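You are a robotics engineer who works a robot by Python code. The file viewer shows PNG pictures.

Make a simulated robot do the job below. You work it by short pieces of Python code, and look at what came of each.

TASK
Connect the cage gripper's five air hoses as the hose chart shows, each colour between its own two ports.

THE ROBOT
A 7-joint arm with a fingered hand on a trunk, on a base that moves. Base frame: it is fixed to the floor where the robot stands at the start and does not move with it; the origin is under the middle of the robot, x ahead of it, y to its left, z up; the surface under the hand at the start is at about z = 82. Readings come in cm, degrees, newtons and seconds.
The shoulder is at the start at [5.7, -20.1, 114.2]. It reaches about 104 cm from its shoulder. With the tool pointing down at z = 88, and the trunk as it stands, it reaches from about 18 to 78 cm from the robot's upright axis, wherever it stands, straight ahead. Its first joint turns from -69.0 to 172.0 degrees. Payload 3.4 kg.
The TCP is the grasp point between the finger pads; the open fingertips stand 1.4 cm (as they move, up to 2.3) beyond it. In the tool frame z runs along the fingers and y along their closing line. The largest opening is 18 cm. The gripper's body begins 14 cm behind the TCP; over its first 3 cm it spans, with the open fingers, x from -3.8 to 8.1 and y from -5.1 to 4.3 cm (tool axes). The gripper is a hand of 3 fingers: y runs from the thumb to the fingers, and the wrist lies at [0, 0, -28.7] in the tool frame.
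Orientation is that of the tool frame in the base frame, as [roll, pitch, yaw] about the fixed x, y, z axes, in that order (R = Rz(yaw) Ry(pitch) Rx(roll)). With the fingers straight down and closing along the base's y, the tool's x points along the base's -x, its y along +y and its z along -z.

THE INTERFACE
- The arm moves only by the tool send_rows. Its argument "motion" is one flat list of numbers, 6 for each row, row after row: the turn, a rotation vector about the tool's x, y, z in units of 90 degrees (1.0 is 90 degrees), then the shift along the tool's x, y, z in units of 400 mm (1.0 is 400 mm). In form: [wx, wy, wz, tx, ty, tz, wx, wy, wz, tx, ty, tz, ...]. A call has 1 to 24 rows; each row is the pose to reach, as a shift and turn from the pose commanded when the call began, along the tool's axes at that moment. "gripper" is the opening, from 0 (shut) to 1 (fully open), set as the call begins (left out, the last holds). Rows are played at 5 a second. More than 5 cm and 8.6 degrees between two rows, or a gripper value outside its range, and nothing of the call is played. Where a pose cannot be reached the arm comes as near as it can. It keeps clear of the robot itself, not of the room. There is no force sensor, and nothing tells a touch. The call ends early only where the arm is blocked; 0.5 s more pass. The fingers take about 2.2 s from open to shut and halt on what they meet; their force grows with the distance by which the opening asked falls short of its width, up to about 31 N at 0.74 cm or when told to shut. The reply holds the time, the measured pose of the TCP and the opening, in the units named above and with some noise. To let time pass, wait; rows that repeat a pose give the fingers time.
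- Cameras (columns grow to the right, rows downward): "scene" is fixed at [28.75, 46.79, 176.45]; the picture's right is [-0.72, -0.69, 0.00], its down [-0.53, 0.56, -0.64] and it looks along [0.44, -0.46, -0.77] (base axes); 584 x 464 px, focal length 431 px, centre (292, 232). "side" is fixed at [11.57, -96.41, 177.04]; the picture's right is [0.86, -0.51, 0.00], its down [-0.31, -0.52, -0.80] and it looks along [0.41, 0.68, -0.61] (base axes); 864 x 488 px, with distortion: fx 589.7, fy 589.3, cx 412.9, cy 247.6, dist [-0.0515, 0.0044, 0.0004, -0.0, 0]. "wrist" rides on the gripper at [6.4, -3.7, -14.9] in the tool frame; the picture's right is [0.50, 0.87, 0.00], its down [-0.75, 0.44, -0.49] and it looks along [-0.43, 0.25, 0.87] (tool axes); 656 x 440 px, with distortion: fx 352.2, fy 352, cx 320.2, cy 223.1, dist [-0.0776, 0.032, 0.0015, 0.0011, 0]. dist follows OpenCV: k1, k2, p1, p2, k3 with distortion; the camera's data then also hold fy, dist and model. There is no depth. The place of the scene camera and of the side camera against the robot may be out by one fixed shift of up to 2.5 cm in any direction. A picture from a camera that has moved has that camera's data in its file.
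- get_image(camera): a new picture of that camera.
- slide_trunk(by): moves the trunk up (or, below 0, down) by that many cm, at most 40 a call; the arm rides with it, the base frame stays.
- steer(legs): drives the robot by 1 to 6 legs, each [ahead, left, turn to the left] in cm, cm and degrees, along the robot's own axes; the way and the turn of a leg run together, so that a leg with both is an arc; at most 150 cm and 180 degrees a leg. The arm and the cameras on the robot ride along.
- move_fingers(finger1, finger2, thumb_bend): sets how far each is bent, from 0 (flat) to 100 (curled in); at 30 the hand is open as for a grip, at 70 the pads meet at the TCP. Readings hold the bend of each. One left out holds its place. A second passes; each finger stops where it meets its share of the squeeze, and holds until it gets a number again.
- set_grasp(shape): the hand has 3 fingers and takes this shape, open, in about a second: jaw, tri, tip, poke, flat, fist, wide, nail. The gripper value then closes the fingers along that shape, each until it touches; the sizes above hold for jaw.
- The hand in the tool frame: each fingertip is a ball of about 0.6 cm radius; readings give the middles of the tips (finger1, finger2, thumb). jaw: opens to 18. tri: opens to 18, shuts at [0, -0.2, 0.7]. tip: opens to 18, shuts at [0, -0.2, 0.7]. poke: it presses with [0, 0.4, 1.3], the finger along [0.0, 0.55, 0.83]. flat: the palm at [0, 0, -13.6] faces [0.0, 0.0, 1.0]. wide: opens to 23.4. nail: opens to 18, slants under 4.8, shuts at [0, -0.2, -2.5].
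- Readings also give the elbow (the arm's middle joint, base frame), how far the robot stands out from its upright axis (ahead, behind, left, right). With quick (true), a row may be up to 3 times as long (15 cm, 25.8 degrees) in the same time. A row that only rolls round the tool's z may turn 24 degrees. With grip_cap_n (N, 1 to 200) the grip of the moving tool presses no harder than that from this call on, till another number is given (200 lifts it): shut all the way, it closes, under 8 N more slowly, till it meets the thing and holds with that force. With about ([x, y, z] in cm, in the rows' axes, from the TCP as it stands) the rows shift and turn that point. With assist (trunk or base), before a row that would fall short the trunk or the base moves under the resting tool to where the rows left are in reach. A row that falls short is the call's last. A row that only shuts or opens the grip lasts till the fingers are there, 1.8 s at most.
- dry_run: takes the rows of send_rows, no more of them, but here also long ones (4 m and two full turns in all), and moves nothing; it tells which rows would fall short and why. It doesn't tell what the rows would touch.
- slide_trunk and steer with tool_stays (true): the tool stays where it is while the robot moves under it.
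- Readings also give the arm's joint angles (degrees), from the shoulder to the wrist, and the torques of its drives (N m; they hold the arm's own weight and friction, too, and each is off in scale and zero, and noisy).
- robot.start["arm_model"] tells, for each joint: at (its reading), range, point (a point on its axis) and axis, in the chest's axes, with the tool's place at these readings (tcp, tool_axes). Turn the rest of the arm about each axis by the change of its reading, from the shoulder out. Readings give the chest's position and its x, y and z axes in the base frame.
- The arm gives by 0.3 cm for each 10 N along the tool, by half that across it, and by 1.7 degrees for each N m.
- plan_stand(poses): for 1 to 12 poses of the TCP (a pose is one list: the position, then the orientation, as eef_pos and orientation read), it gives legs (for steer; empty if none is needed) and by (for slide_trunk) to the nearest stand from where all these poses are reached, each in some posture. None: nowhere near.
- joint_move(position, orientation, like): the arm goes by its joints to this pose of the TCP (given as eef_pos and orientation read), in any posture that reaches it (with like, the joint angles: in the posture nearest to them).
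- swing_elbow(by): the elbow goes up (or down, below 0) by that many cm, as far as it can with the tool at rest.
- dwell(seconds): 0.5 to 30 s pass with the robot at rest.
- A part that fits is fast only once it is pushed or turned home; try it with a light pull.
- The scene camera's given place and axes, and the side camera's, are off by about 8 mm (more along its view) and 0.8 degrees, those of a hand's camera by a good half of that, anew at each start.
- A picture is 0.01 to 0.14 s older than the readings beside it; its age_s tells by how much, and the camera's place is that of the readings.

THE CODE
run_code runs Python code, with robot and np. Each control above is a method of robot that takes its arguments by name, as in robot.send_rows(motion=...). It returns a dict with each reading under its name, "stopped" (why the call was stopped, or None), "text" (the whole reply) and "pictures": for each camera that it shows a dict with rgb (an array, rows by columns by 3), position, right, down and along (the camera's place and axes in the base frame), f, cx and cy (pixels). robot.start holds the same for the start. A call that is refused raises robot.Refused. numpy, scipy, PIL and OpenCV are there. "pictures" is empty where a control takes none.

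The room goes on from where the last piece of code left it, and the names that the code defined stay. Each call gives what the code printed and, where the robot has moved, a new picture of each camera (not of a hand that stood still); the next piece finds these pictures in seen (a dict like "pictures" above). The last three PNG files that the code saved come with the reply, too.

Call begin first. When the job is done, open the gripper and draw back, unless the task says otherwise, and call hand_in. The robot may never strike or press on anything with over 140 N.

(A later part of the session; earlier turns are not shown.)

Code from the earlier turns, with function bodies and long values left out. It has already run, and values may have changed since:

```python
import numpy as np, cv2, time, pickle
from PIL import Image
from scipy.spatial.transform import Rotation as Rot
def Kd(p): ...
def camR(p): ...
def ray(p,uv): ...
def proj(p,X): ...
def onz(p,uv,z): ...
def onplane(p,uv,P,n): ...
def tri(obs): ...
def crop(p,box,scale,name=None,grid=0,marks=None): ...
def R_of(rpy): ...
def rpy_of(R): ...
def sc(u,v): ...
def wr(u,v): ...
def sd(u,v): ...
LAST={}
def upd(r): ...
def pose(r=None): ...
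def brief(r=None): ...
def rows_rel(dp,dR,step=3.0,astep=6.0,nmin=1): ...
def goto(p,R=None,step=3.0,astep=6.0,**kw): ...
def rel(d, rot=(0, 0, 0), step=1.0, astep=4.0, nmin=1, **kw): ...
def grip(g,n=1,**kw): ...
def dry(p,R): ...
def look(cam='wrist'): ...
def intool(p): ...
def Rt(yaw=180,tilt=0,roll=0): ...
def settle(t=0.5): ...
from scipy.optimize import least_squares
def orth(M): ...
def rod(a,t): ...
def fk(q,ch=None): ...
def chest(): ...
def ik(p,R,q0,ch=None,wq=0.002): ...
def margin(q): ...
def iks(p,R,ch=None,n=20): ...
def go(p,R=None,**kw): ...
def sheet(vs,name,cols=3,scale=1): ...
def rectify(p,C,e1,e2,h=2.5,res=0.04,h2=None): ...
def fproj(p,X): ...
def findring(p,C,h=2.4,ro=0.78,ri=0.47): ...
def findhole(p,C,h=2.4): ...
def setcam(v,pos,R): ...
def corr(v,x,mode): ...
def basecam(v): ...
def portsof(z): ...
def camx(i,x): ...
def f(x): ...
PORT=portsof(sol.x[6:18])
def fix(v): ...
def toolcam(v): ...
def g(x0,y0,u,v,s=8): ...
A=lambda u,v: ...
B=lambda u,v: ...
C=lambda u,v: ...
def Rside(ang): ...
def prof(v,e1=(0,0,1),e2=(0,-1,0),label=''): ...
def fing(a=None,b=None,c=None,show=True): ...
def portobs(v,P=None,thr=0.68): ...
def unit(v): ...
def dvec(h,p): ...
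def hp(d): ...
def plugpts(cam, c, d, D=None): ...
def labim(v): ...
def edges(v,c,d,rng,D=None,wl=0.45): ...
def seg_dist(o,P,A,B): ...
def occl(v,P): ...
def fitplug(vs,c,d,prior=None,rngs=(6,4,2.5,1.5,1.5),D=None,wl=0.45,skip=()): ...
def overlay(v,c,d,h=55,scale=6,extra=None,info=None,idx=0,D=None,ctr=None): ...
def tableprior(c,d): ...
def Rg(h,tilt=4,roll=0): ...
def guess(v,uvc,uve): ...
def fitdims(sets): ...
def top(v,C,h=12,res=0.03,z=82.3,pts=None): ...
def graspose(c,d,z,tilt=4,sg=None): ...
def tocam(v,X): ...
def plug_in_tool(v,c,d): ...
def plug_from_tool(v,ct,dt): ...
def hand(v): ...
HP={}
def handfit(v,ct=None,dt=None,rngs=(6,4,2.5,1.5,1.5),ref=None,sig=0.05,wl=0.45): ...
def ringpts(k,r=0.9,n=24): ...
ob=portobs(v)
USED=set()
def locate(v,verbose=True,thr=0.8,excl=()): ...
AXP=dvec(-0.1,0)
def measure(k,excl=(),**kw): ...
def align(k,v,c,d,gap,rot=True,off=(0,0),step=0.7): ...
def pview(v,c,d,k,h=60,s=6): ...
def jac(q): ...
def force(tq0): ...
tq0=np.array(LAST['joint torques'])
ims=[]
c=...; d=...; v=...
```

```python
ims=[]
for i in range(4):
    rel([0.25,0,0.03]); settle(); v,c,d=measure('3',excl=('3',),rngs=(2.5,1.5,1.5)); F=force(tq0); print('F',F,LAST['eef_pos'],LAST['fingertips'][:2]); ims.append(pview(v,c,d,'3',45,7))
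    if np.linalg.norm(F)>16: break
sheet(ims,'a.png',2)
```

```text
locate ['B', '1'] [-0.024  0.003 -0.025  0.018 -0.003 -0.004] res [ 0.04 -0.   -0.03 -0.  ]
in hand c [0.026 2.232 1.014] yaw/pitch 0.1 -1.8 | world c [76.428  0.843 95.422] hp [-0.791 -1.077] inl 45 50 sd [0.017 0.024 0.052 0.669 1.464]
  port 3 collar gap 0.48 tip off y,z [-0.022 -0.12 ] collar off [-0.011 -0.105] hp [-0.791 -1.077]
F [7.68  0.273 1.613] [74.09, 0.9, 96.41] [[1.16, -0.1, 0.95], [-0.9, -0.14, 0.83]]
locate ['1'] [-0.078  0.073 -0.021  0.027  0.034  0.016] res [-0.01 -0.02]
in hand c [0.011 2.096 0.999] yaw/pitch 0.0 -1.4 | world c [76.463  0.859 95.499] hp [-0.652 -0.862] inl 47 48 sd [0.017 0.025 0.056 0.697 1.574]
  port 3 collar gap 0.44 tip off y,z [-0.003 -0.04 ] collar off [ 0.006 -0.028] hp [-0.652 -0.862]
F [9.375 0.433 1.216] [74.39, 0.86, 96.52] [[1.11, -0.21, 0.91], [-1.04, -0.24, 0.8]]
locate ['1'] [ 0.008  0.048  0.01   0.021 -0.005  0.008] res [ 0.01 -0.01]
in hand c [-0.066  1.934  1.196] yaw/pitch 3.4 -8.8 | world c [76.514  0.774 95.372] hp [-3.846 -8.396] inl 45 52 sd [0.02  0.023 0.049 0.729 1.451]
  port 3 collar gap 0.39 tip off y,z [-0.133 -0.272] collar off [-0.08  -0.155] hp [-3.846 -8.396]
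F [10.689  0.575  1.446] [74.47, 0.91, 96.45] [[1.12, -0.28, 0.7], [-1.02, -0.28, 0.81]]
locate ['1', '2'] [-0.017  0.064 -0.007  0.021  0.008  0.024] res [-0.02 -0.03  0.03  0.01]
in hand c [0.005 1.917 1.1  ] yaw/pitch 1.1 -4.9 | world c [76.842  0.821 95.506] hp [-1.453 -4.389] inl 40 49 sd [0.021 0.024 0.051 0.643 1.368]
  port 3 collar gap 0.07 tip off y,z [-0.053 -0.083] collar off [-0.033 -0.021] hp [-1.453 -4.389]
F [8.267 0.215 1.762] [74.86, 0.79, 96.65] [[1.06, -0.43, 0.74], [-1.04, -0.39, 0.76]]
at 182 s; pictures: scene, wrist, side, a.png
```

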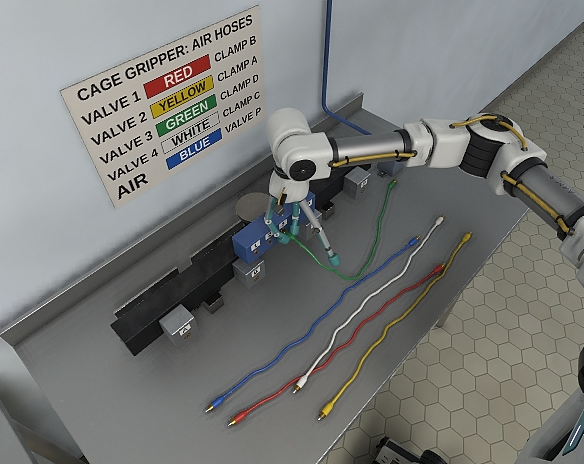

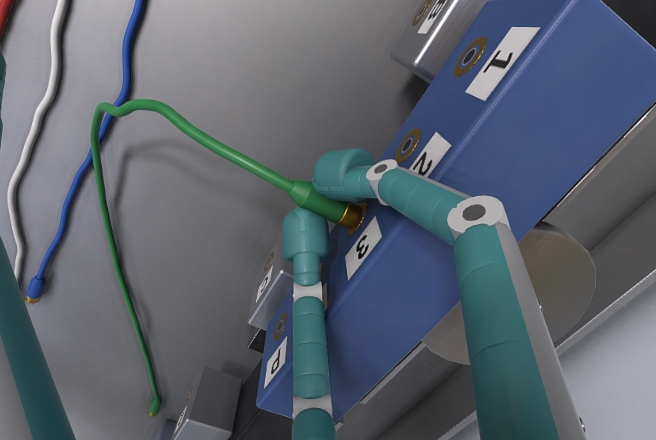

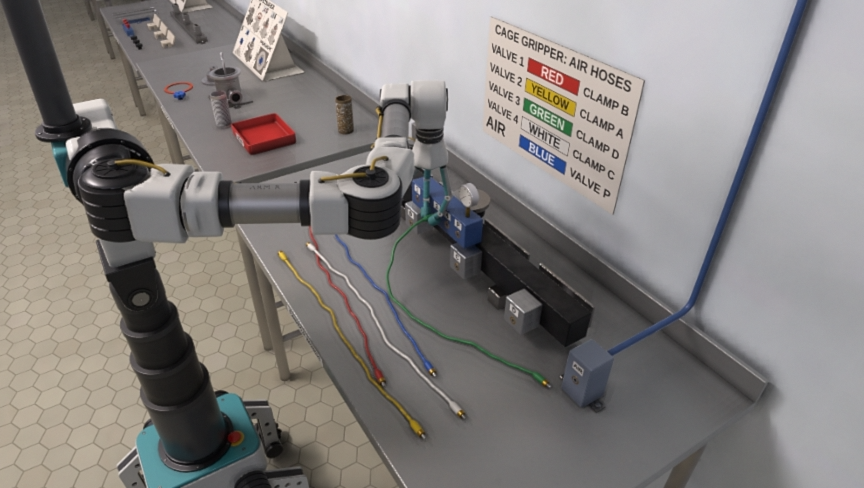

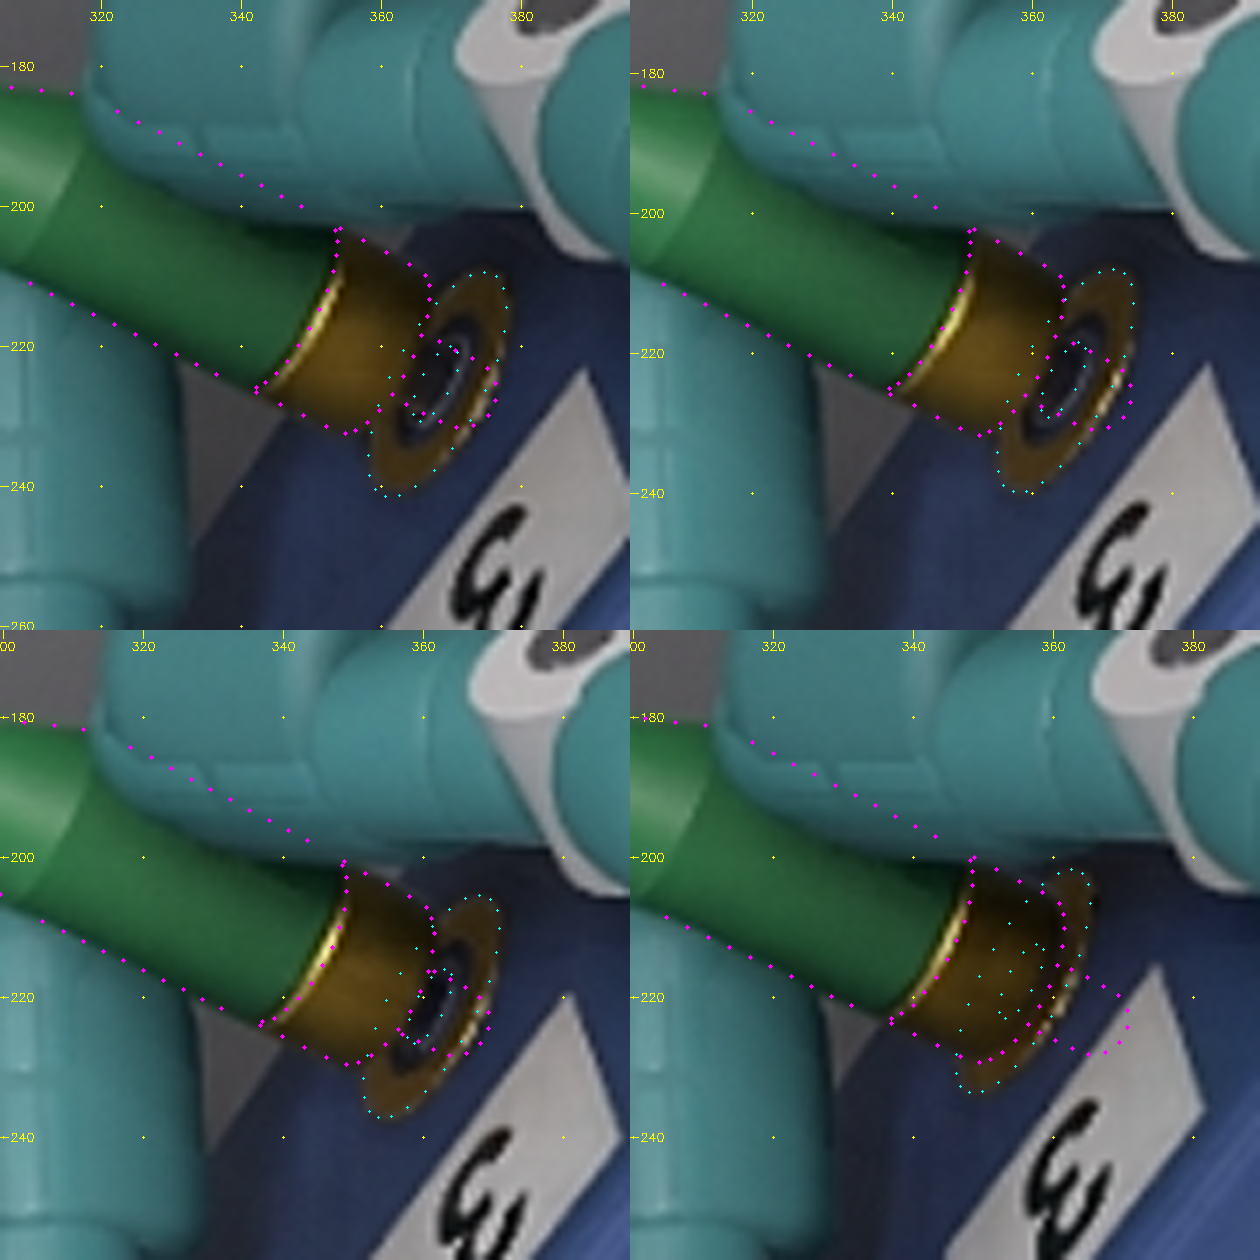

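```python
ims=[]
for dx in (0.2,-0.7,-0.6,-0.35,-0.25):
    rel([dx,0,0],step=0.35); settle()
    if dx<0: HP['c']=HP['c']+[0,-dx*0.65,0]
    v,c,d=measure('3',excl=('3',),rngs=(4,2.5,1.5,1.5)); F=force(tq0); print('F',F,LAST['eef_pos'],LAST['fingertips'][:2]); ims.append(pview(v,c,d,'3',45,5))
sheet(ims,'a.png',3)
```

```text
locate ['1', '2'] [-0.002  0.07  -0.011  0.029  0.002  0.009] res [ 0.    0.    0.01 -0.02]
in hand c [0.135 1.993 0.688] yaw/pitch -3.5 9.5 | world c [77.011  0.995 95.892] hp [ 3.129 10.026] inl 40 40 sd [0.018 0.026 0.05  0.592 1.268]
  port 3 collar gap -0.10 tip off y,z [0.184 0.504] collar off [0.141 0.365] hp [ 3.129 10.026]
F [9.681 1.175 2.103] [74.86, 0.94, 96.57] [[0.97, -0.4, 0.8], [-1.04, -0.39, 0.76]]
locate ['1'] [-0.057  0.002 -0.022 -0.001  0.027  0.004] res [-0.01 -0.01]
in hand c [0.208 2.299 0.687] yaw/pitch -3.8 8.2 | world c [76.887  1.019 96.11 ] hp [3.154 8.924] inl 41 43 sd [0.018 0.026 0.051 0.548 1.161]
  port 3 collar gap 0.02 tip off y,z [0.209 0.706] collar off [0.165 0.582] hp [3.154 8.924]
F [ 2.674 -0.092  2.22 ] [74.57, 0.86, 96.8] [[1.11, -0.09, 0.91], [-0.99, -0.17, 0.78]]
locate ['B', '1', '2'] [-0.074  0.062 -0.034  0.037  0.004  0.018] res [ 0.06  0.01 -0.07 -0.06  0.02  0.03]
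in hand c [0.483 2.664 0.214] yaw/pitch -9.4 17.5 | world c [76.768  1.281 96.441] hp [ 8.946 18.322] inl 29 39 sd [0.022 0.036 0.077 0.72  1.534]
  port 3 collar gap 0.14 tip off y,z [0.545 1.165] collar off [0.427 0.914] hp [ 8.946 18.322]
F [-2.765  0.258  2.359] [74.11, 0.8, 96.69] [[1.05, 0.48, 0.92], [-1.0, 0.43, 0.91]]
locate ['B', '1', '2', 'P'] [-0.111  0.048  0.002 -0.043  0.004  0.014] res [ 0.04  0.06 -0.08 -0.09  0.06  0.   -0.03  0.04]
in hand c [0.558 2.865 0.126] yaw/pitch -9.7 18.2 | world c [76.68   1.33  96.578] hp [ 9.206 19.169] inl 30 42 sd [0.023 0.038 0.078 0.732 1.458]
  port 3 collar gap 0.23 tip off y,z [0.597 1.314] collar off [0.476 1.051] hp [ 9.206 19.169]
F [-5.409 -0.308  2.693] [73.83, 0.81, 96.59] [[1.14, 0.63, 1.03], [-0.94, 0.58, 0.88]]
locate ['B', '1', '2', 'P'] [-0.049  0.085 -0.026 -0.057 -0.024 -0.01 ] res [ 0.03  0.11 -0.06 -0.07  0.08 -0.07 -0.05  0.04]
in hand c [0.605 2.975 0.02 ] yaw/pitch -10.2 19.4 | world c [76.647  1.374 96.661] hp [ 9.689 20.465] inl 26 38 sd [0.025 0.038 0.083 0.724 1.519]
  port 3 collar gap 0.26 tip off y,z [0.646 1.413] collar off [0.52  1.133] hp [ 9.689 20.465]
F [-6.916 -0.328  1.727] [73.62, 0.86, 96.7] [[1.1, 0.69, 0.97], [-0.94, 0.85, 0.89]]
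at 189 s; pictures: scene, wrist, side, a.png
```

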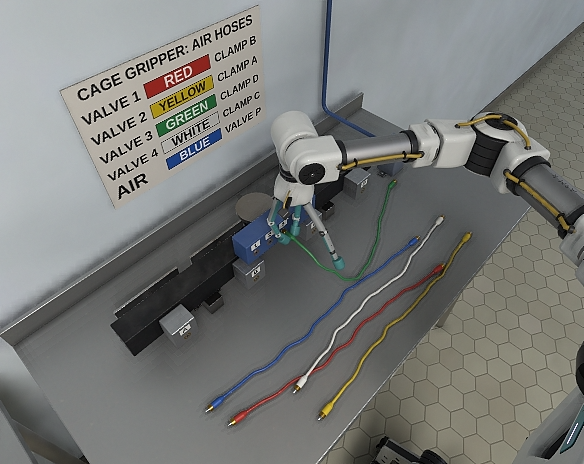

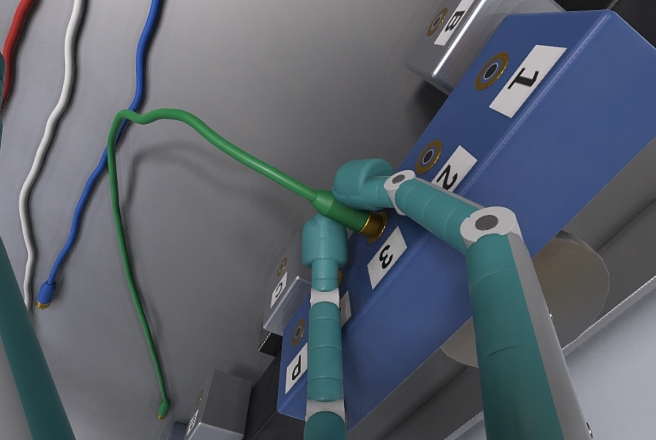

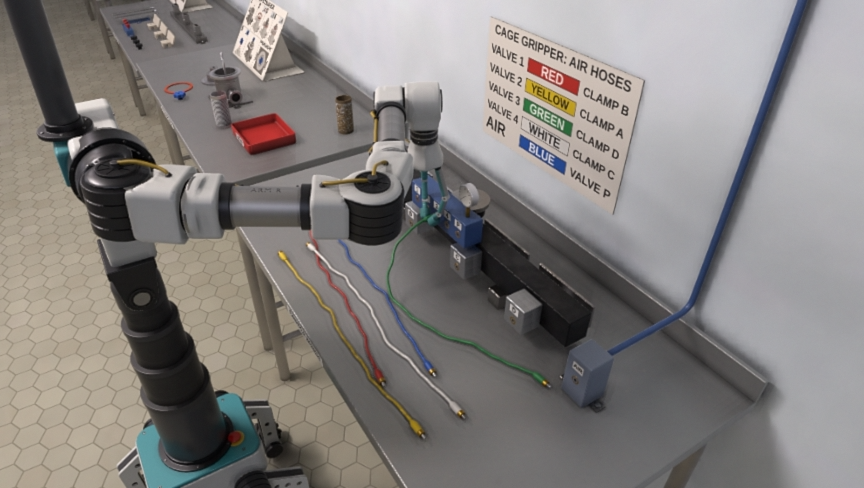

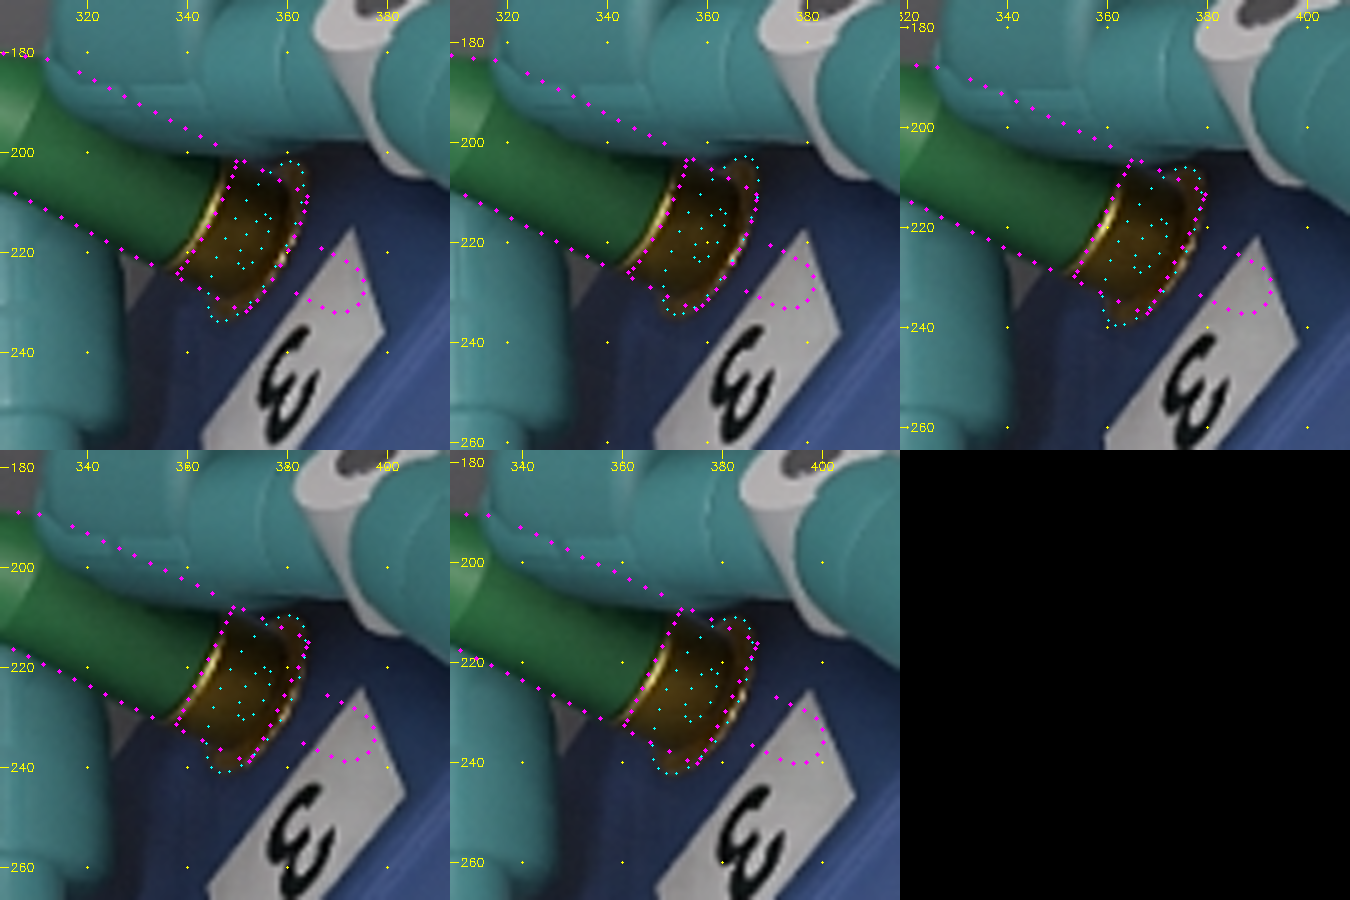

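```python
def seatfit(v,k,gap0=0.15,rngs=(4,2.5,1.5,1.5),loose=1.0,wl=0.45):
    def prior(c,d):
        e=c-PORT[k]; return np.array([e[1]/(0.04*loose),e[2]/(0.04*loose),(d[1]-AXP[1])/(0.03*loose),d[2]/(0.02*loose)])
    c,d,info=fitplug([v],PORT[k]-AXP*gap0,AXP,prior,rngs=rngs,skip=('nip','cf','collar'),wl=wl)
    print('  seat',k,'gap %.2f'%(PORT[k][0]-c[0]),'off',(c-PORT[k])[1:],'hp',hp(d),'inl',info['inl'],info['n'])
    return c,d
seatfit(v,'3')
rel([0.65,0,0],step=0.35); settle(); v=locate(fix(look()),excl=('3',)); seatfit(v,'3'); print(force(tq0),LAST['fingertips'])
fing(63,63); settle(); USED.add('3')
v=locate(fix(look())); c,d=seatfit(v,'3'); a=pview(v,c,d,'3',55,6)
rel([-1.0,0,3.5]); rel([-4,0,3],step=2); settle(); v=locate(fix(look())); c,d=seatfit(v,'3'); b=pview(v,c,d,'3',55,6)
sheet([a,b],'a.png',2)
```

```text
seat 3 gap 0.09 off [-0.009  0.01 ] hp [0.1   0.033] inl 17 17
locate ['B', '1', '2'] [-0.076  0.021  0.006  0.032 -0.041 -0.006] res [ 0.13  0.04 -0.07 -0.12 -0.04  0.09]
  seat 3 gap 0.08 off [ 0.016 -0.003] hp [ 0.438 -0.332] inl 30 30
[1.816 0.491 2.55 ] [[1.09, 0.26, 0.96], [-1.07, 0.39, 0.89], [0.01, -13.74, -1.48]]
(63, 63, None) [[1.14, 0.88, 1.07], [-1.17, 0.85, 1.08], [0.01, -13.74, -1.48]] [66.0, 66.0, 0.0] None
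locate ['B', '1'] [-0.017  0.009 -0.026 -0.039 -0.007  0.004] res [-0.01  0.07  0.   -0.05]
  seat 3 gap 0.09 off [ 0.03 -0.03] hp [-0.268  0.47 ] inl 40 40
locate ['B', '1', '2', '4', 'P'] [ 0.029  0.063 -0.013  0.012 -0.022  0.037] res [ 0.03 -0.   -0.1   0.01  0.04 -0.03  0.21 -0.09 -0.14  0.1 ]
  seat 3 gap 0.16 off [-0.007  0.002] hp [ 2.544 -0.304] inl 15 15
at 196 s; pictures: scene, wrist, side, a.png
```

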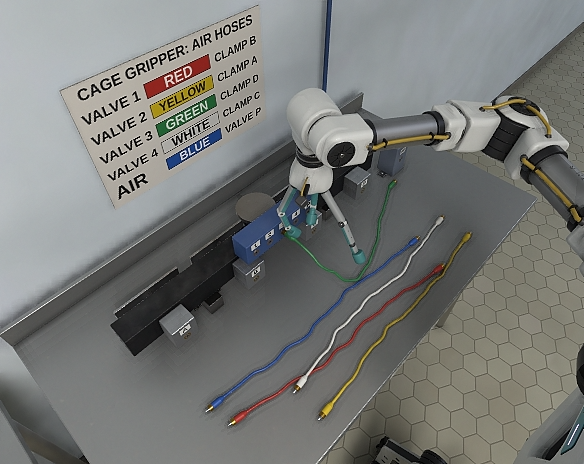

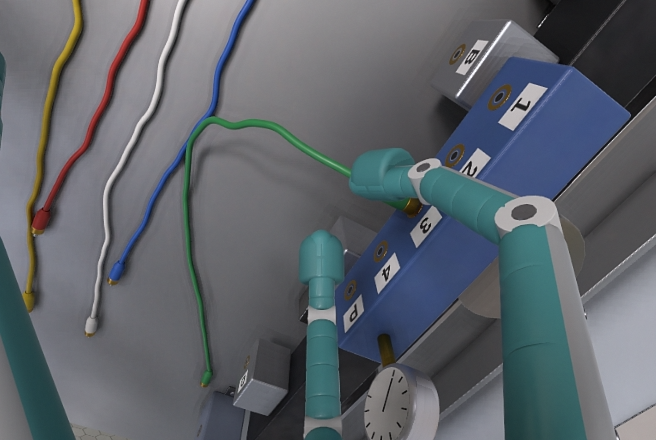

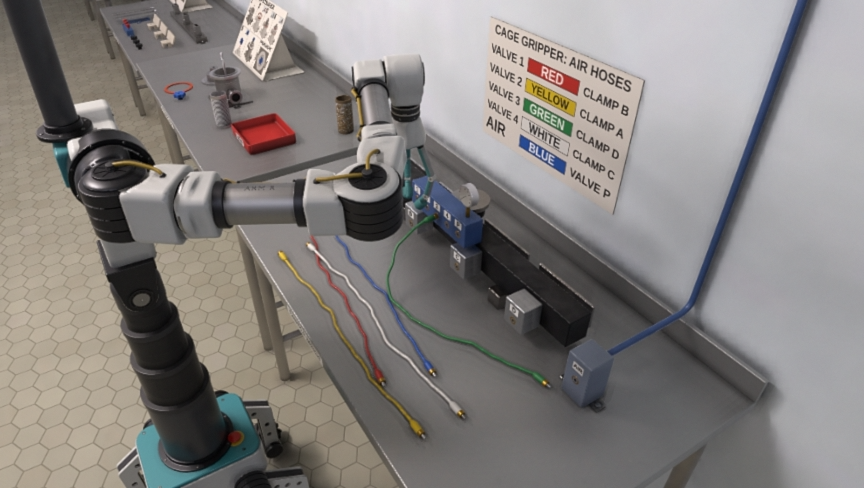

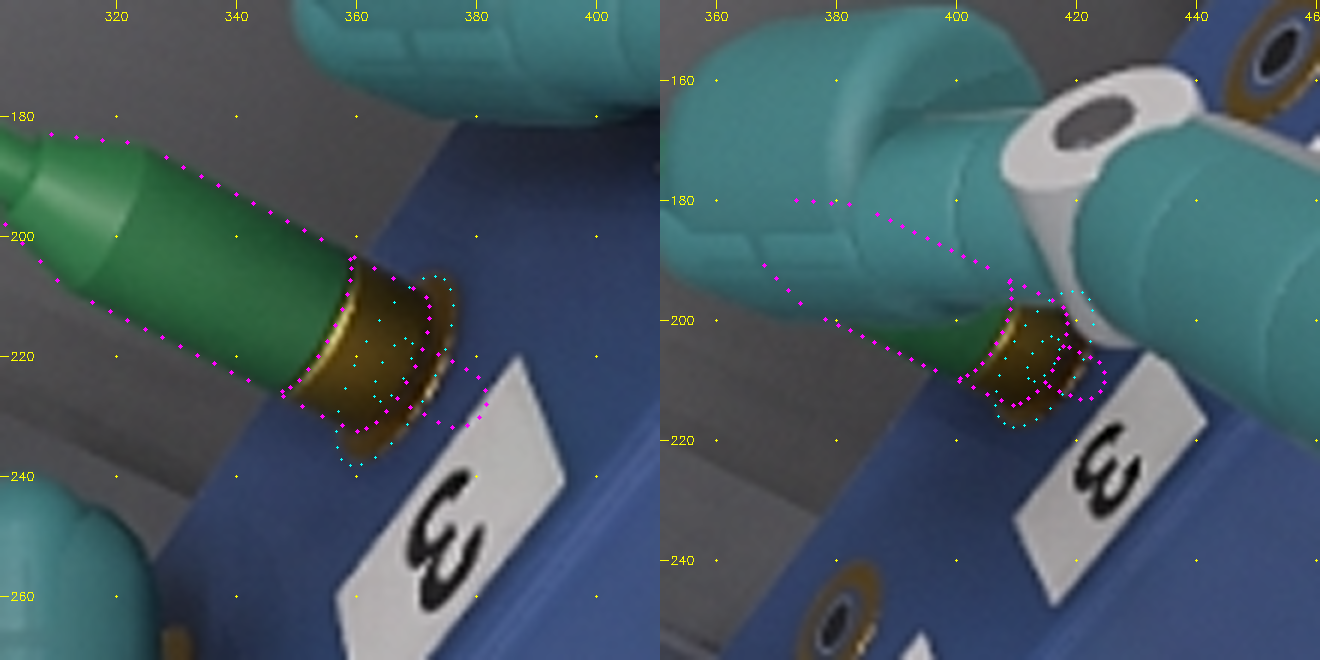

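```python
def handspheres(r1=2.2,r2=2.2):
    S=[]
    for e,r in ((np.array([.866,.5,0]),r1),(np.array([-.866,.5,0]),r2)):
        z=np.array([0,0,1.]); kn=5.2+0.45*(r-0.7); dj=3.0+0.8*(r-0.7)
        S+=[(e*r+z*.72,.6),(e*(r+.65)+z*.62,1.05),(e*(r+1.1)+z*0.0,1.1),(e*(r+1.45)-z*.35,1.1)]
        for f in np.linspace(0,1,5): S.append((e*(dj*(1-f)+kn*f)+z*(-2.7*(1-f)-7.7*f),.72))
        for f in np.linspace(0.2,1,5): S.append((e*(kn*(1-f)+3.2*f)+z*(-7.7*(1-f)-14.5*f),.8))
    for f in np.linspace(0,1,9): S.append((np.array([0,-3.2*(1-f)-14.2*f,-14.5*(1-f)-2*f]),1.3))
    S+=[(np.array([0,0,-18.]),5.2),(np.array([7,-4.1,-16.]),2.5),(np.array([0,0,-27.]),6)]
    return np.array([s[0] for s in S]),np.array([s[1] for s in S])
def boxes():
    B={}
    for k in 'ABCD': p=PORT[k]; B['clamp'+k]=([p[0],p[1]-3,p[2]-1.9],[p[0]+6,p[1]+3,p[2]+4.5])
    p=PORT['AIR']; B['air']=([p[0],p[1]-3,82],[p[0]+6,p[1]+3,p[2]+5.5])
    p=PORT['3']; B['valve']=([p[0],p[1]-11.5,p[2]-2.4],[p[0]+6,p[1]+11.5,p[2]+4.0])
    B['gauge']=([78,-10.8,99.5],[82,-5.2,108]); B['beam']=([81.3,-42,82],[90,44,93]); B['wall']=([100,-200,0],[120,200,300])
    for k in USED: p=PORT[k]; B['plug'+k]=([p[0]-3.6,p[1]-.62,p[2]-.62],[p[0],p[1]+.62,p[2]+.62])
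    return B
def clear(p,R,r1=2.2,r2=2.2,skip=()):
    C,r=handspheres(r1,r2); C=C@R.T+np.array(p); out=[]
    for k,(lo,hi) in boxes().items():
        if k in skip: continue
        dd=np.linalg.norm(np.maximum(np.maximum(np.array(lo)-C,C-np.array(hi)),0),axis=1)-r; out.append((round(float(dd.min()),2),k,int(dd.argmin())))
    return sorted(out)[:3]
def pathclear(p,R,n=12):
    p0,R0=pose(); rv=Rot.from_matrix(R0.T@R).as_rotvec()
    return min(clear(p0+(np.array(p)-p0)*f,R0@Rot.from_rotvec(rv*f).as_matrix())[0] for f in np.linspace(0,1,n)[1:])
def sgo(p,R=None,m=0.4,**kw):
    R=pose()[1] if R is None else R
    pc=pathclear(p,R)
    if pc[0]<m: print('TOO CLOSE',p,pc); return False
    return go(p,R,**kw)
c,d=guess(v,(205,384),(209,370)); print(c,hp(d))
sgo((62,-15,103),Rg(-20)); 
upd(robot.steer(legs=[[0,-22,0]])); brief()
sgo((66,-38,96),Rg(-60)); settle(); brief(); v=fix(look())
Image.fromarray(top(v,[70,-42],13)).save('a.png')
```

```text
[ 73.962 -44.613  82.7  ] [-80.228   0.   ]
t 200.7 pos [61.95, -37.31, 102.73] rpy [176.0, -0.3, 70.3] w 13.68 stop None q [89.2, 61.9, -78.3, 121.5, 89.9, -98.0, 78.9]
t 203.9 pos [66.08, -37.81, 96.12] rpy [176.0, 0.1, 30.0] w 13.68 stop None q [82.6, 56.8, -80.9, 112.2, 82.1, -95.3, 114.7]
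at 204 s; pictures: scene, wrist, side, a.png
```

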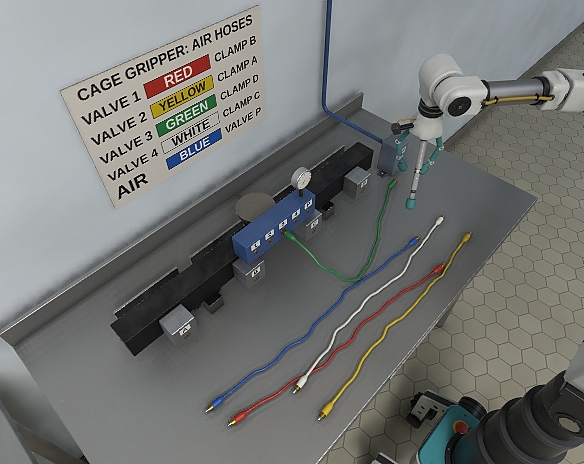

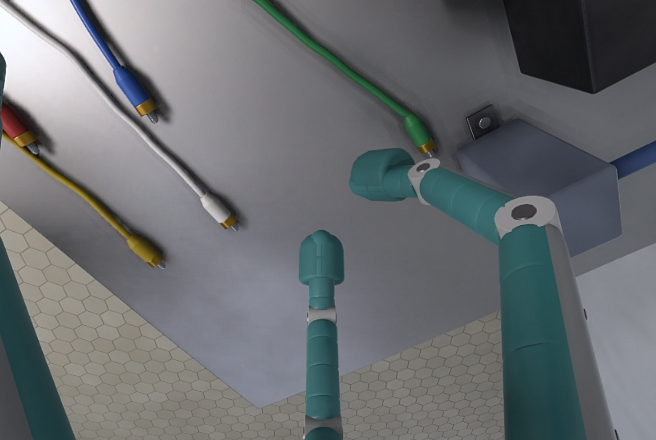

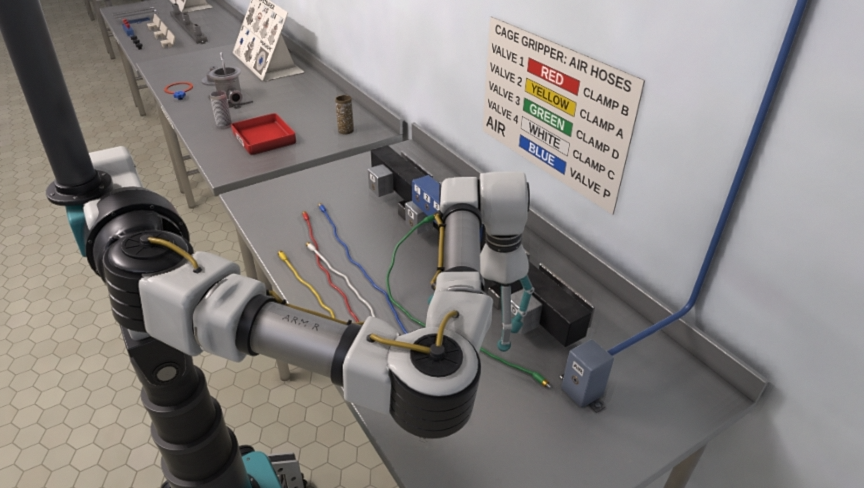

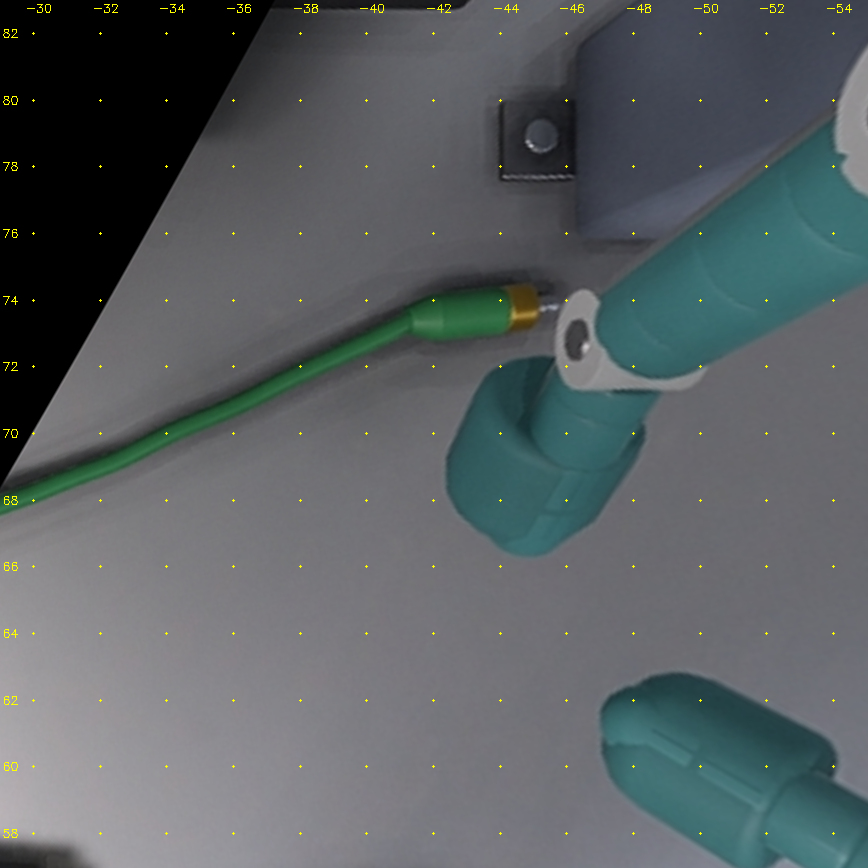

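```python
def tfit(v,c,d,**kw):
    c,d,info=fitplug([v],c,d,tableprior,skip=('nip',),**kw); print('table plug',c,hp(d),'inl',info['inl'],info['n']); return c,d
ZT=82.65
c,d=tfit(v,np.array([73.8,-45.1,ZT]),dvec(-83,0))
p,R=graspose(c,d,83.0); print(clear(p,R),dry(p,R).split('\n')[0])
def hover(c,d,z=85.6,tilt=4,**kw):
    p,R=graspose(c,d,z,tilt)
    if not sgo(p+[0,0,4],R): return
    sgo(p,R,step=1.5); settle(); v=fix(look()); c,d=tfit(v,c,d,**kw); return v,c,d
if sgo(p+[0,0,13],R):
    v,c,d=hover(c,d); brief()
    Image.fromarray(overlay(v,c,d,70,6)).save('a.png')
```

```text
table plug [ 73.741 -44.642  82.575] [-83.545  -0.548] inl 60 60
[(2.06, 'air', 3), (2.19, 'clampD', 31), (2.2, 'beam', 8)] every row is in reach
table plug [ 73.666 -44.602  82.699] [-83.538  -0.072] inl 45 46
t 208.8 pos [73.35, -41.55, 86.38] rpy [175.8, -0.4, 6.5] w 13.68 stop None q [76.7, 48.7, -84.4, 90.4, 76.2, -86.7, 125.6]
at 209 s; pictures: scene, wrist, side, a.png
```

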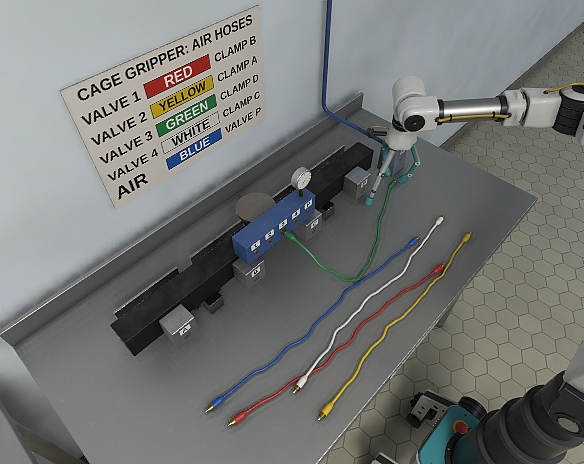

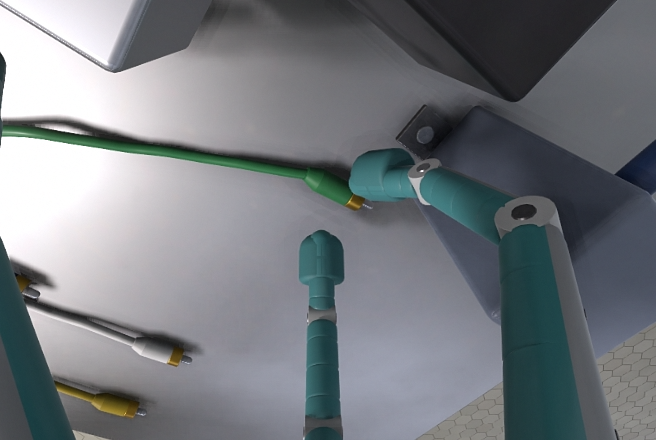

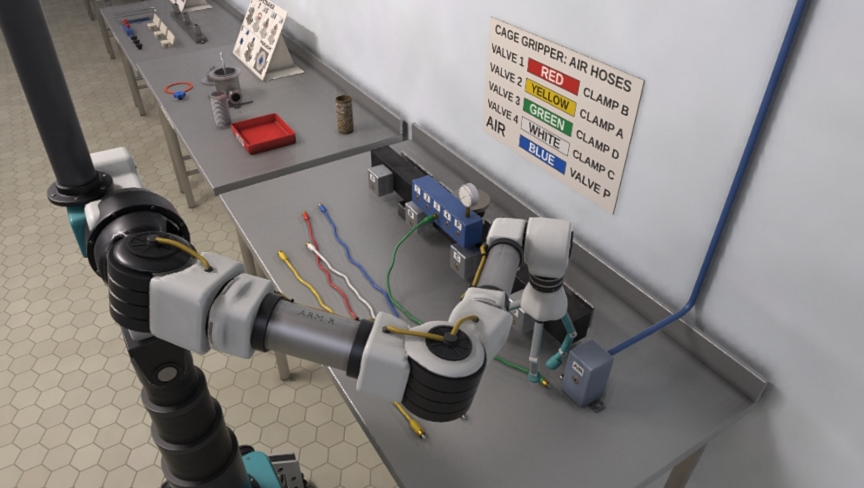

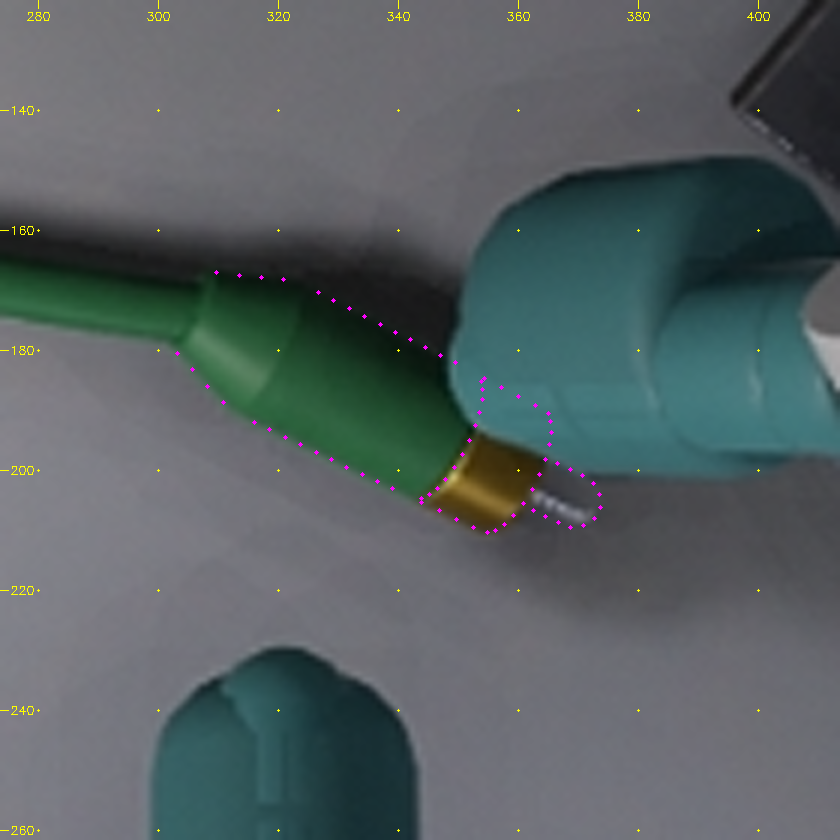

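```python
def lower(v,c,d,tilt=4,zb=83.02,**kw):
    for z in (83.7,zb):
        p,R=graspose(c,d,z,tilt); t,Rh=hand(v); rv=Rot.from_matrix(R@Rh.T).as_rotvec(degrees=True)
        rel(p-t,rv if z>83.5 else (0,0,0),step=0.6); settle(); v=fix(look()); c,d=tfit(v,c,d,rngs=(4,2.5,1.5,1.5),**kw)
        print('  in tool',plug_in_tool(v,c,d),'tcp',hand(v)[0],LAST['joint torques'][:4],LAST['fingertips'][:2])
    return v,c,d
def pinch(v,c,d,**kw):
    ct,dt=plug_in_tool(v,c,d)
    fing(70,70); settle(0.5); print(LAST['fingertips'])
    v=fix(look()); c,d=plug_from_tool(v,np.array([0,ct[1]-0.33,ct[2]+0.12]),dt); c,d=tfit(v,c,d,**kw)
    ct,dt=plug_in_tool(v,c,d); y0=np.mean(v['tips'][:2,1]); g=ct+dt*(y0-ct[1])/dt[1]
    print('  pinch in tool',ct,dt,'pivot',g); HP.update(c=ct,d=dt,ref=np.array([0,y0,0.5*g[2]+0.5*0.98]))
    return v,c,d
v,c,d=lower(v,c,d); a=overlay(v,c,d,55,5)
v,c,d=pinch(v,c,d); b=overlay(v,c,d,55,5)
rel([-0.5,0.3,2],step=0.5); settle(); v=fix(look()); c,d=handfit(v)
sheet([a,b,overlay(v,c,d,55,5)],'a.png',3)
```

```text
table plug [ 73.747 -44.521  82.695] [-83.791  -0.486] inl 58 60
  in tool (array([-0.006,  3.021,  1.847]), array([-0.004,  0.997,  0.074])) tcp [ 73.406 -41.404  84.341] [21.49, 3.24, 9.13, 1.46] [[2.0, 1.11, 0.76], [-1.87, 1.09, 0.79]]
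table plug [ 73.689 -44.574  82.712] [-83.32   -0.575] inl 60 60
  in tool (array([0.059, 3.001, 1.249]), array([0.005, 0.997, 0.075])) tcp [ 73.29  -41.523  83.762] [21.22, 3.26, 9.42, 1.43] [[2.0, 1.11, 0.76], [-1.87, 1.09, 0.79]]
(70, 70, None) [[0.93, 0.37, 0.93], [-1.03, 0.37, 1.02], [0.01, -13.74, -1.48]] [68.0, 67.0, 0.0] None
[[0.93, 0.37, 0.93], [-1.03, 0.37, 1.02], [0.01, -13.74, -1.48]]
table plug [ 73.648 -44.488  82.698] [-82.244   0.38 ] inl 32 33
  pinch in tool [-0.063  2.783  1.488] [0.025 0.998 0.062] pivot [-0.124  0.37   1.339]
in hand c [0.102 2.656 1.315] yaw/pitch -2.6 -3.4 | world c [ 73.288 -43.767  84.506] hp [-81.05    0.352] inl 30 36 sd [0.027 0.022 0.054 0.639 1.241]
at 216 s; pictures: scene, wrist, side, a.png
```

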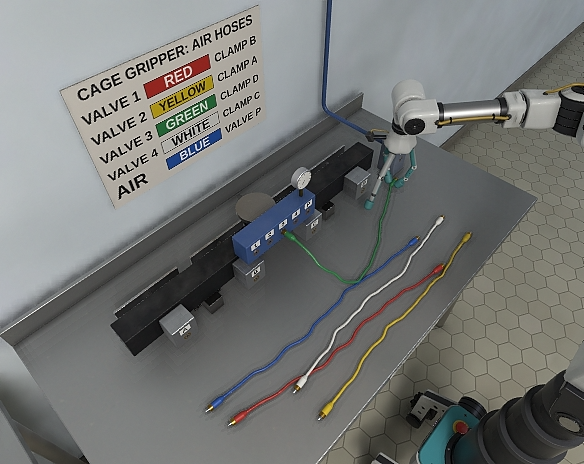

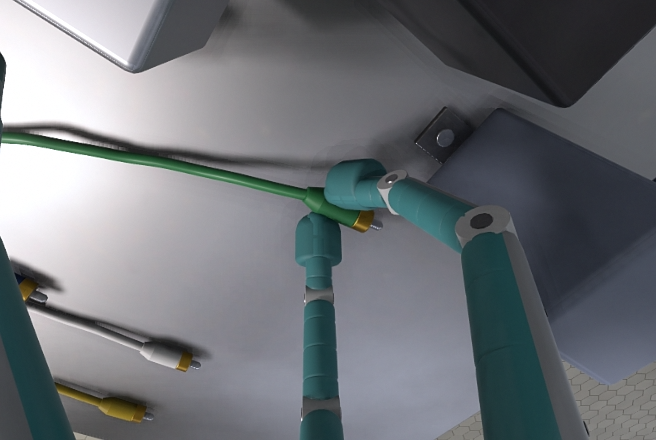

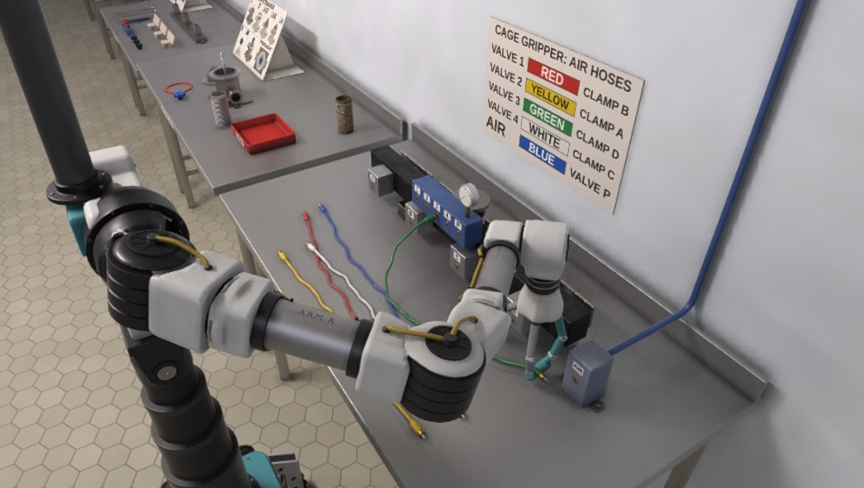

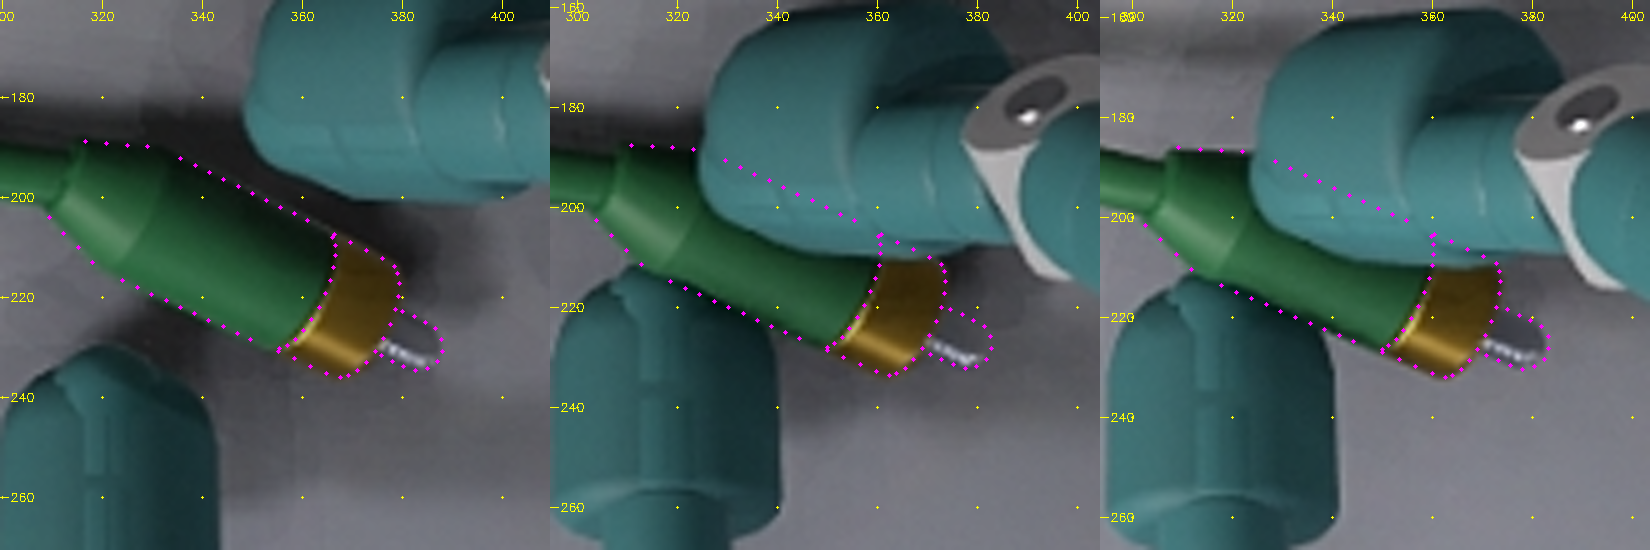

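```python
rel([-2.5,2.0,0],step=0.7); settle(); v=fix(look()); c,d=handfit(v)
rel([0,0,ZT+0.03-c[2]],step=0.4); settle(); v=fix(look()); c,d=handfit(v); print(hand(v)[0],LAST['joint torques'])
fing(66,66); fing(63,63); settle()
v=fix(look()); c,d=tfit(v,c,d)
def lower2(v,c,d,tilt=4,zb=82.85,**kw):
    p,R=graspose(c,d,zb,tilt,sg=2.35); t,Rh=hand(v); rv=Rot.from_matrix(R@Rh.T).as_rotvec(degrees=True)
    rel(p-t,rv,step=0.4); settle(); v=fix(look()); c,d=tfit(v,c,d,rngs=(4,2.5,1.5,1.5),**kw)
    print('  in tool',plug_in_tool(v,c,d),'tcp',hand(v)[0],LAST['joint torques'][:4],LAST['fingertips'][:2])
    return v,c,d
v,c,d=lower2(v,c,d); a=overlay(v,c,d,55,5)
v,c,d=pinch(v,c,d); b=overlay(v,c,d,55,5); print(hand(v)[0],LAST['joint torques'])
rel([-0.5,0.3,2],step=0.5); settle(); v=fix(look()); c,d=handfit(v)
sheet([a,b,overlay(v,c,d,55,5)],'a.png',3)
```

```text
in hand c [0.108 2.654 1.311] yaw/pitch -2.7 -3.4 | world c [ 70.641 -41.821  84.412] hp [-80.942   0.356] inl 32 34 sd [0.025 0.022 0.052 0.616 1.185]
in hand c [0.128 2.637 1.327] yaw/pitch -3.4 -3.9 | world c [ 70.703 -41.776  82.808] hp [-80.169  -0.188] inl 38 41 sd [0.022 0.024 0.051 0.534 1.044]
[ 70.275 -39.089  83.96 ] [19.8, 2.65, 8.79, 1.19, -0.78, 0.0, -0.15]
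(66, 66, None) [[1.38, 0.73, 0.76], [-1.3, 0.8, 0.76], [0.01, -13.74, -1.48]] [66.0, 66.0, 0.0] None
(63, 63, None) [[1.91, 1.09, 0.83], [-1.9, 1.14, 0.74], [0.01, -13.74, -1.48]] [63.0, 63.0, 0.0] None
table plug [ 70.672 -41.928  82.712] [-82.692  -0.442] inl 58 60
table plug [ 70.754 -42.055  82.749] [-82.664  -0.681] inl 60 60
  in tool (array([0.028, 3.091, 1.015]), array([-0.   ,  0.997,  0.083])) tcp [ 70.322 -38.929  83.541] [19.99, 2.64, 9.73, 1.4] [[1.91, 1.09, 0.83], [-1.9, 1.14, 0.74]]
(70, 70, None) [[0.99, 0.47, 0.93], [-1.01, 0.43, 0.89], [0.01, -13.74, -1.48]] [68.0, 68.0, 0.0] None
[[-0.65, 1.66, 0.42], [1.03, -0.61, 0.07], [0.01, -13.74, -1.48]]
table plug [ 70.159 -41.941  82.656] [-95.836  -0.212] inl 7 9
  pinch in tool [-0.476  2.954  1.276] [-0.227  0.971  0.073] pivot [0.092 0.525 1.095]
[ 70.245 -38.868  83.72 ] [20.05, 3.3, 9.61, 1.86, -1.03, 0.12, -0.02]
in hand c [-0.7    2.914  1.815] yaw/pitch 11.3 -17.9 | world c [ 69.536 -41.717  83.955] hp [-93.764 -13.901] inl 5 5 sd [0.099 0.093 0.282 2.086 5.936]
at 228 s; pictures: scene, wrist, side, a.png
```

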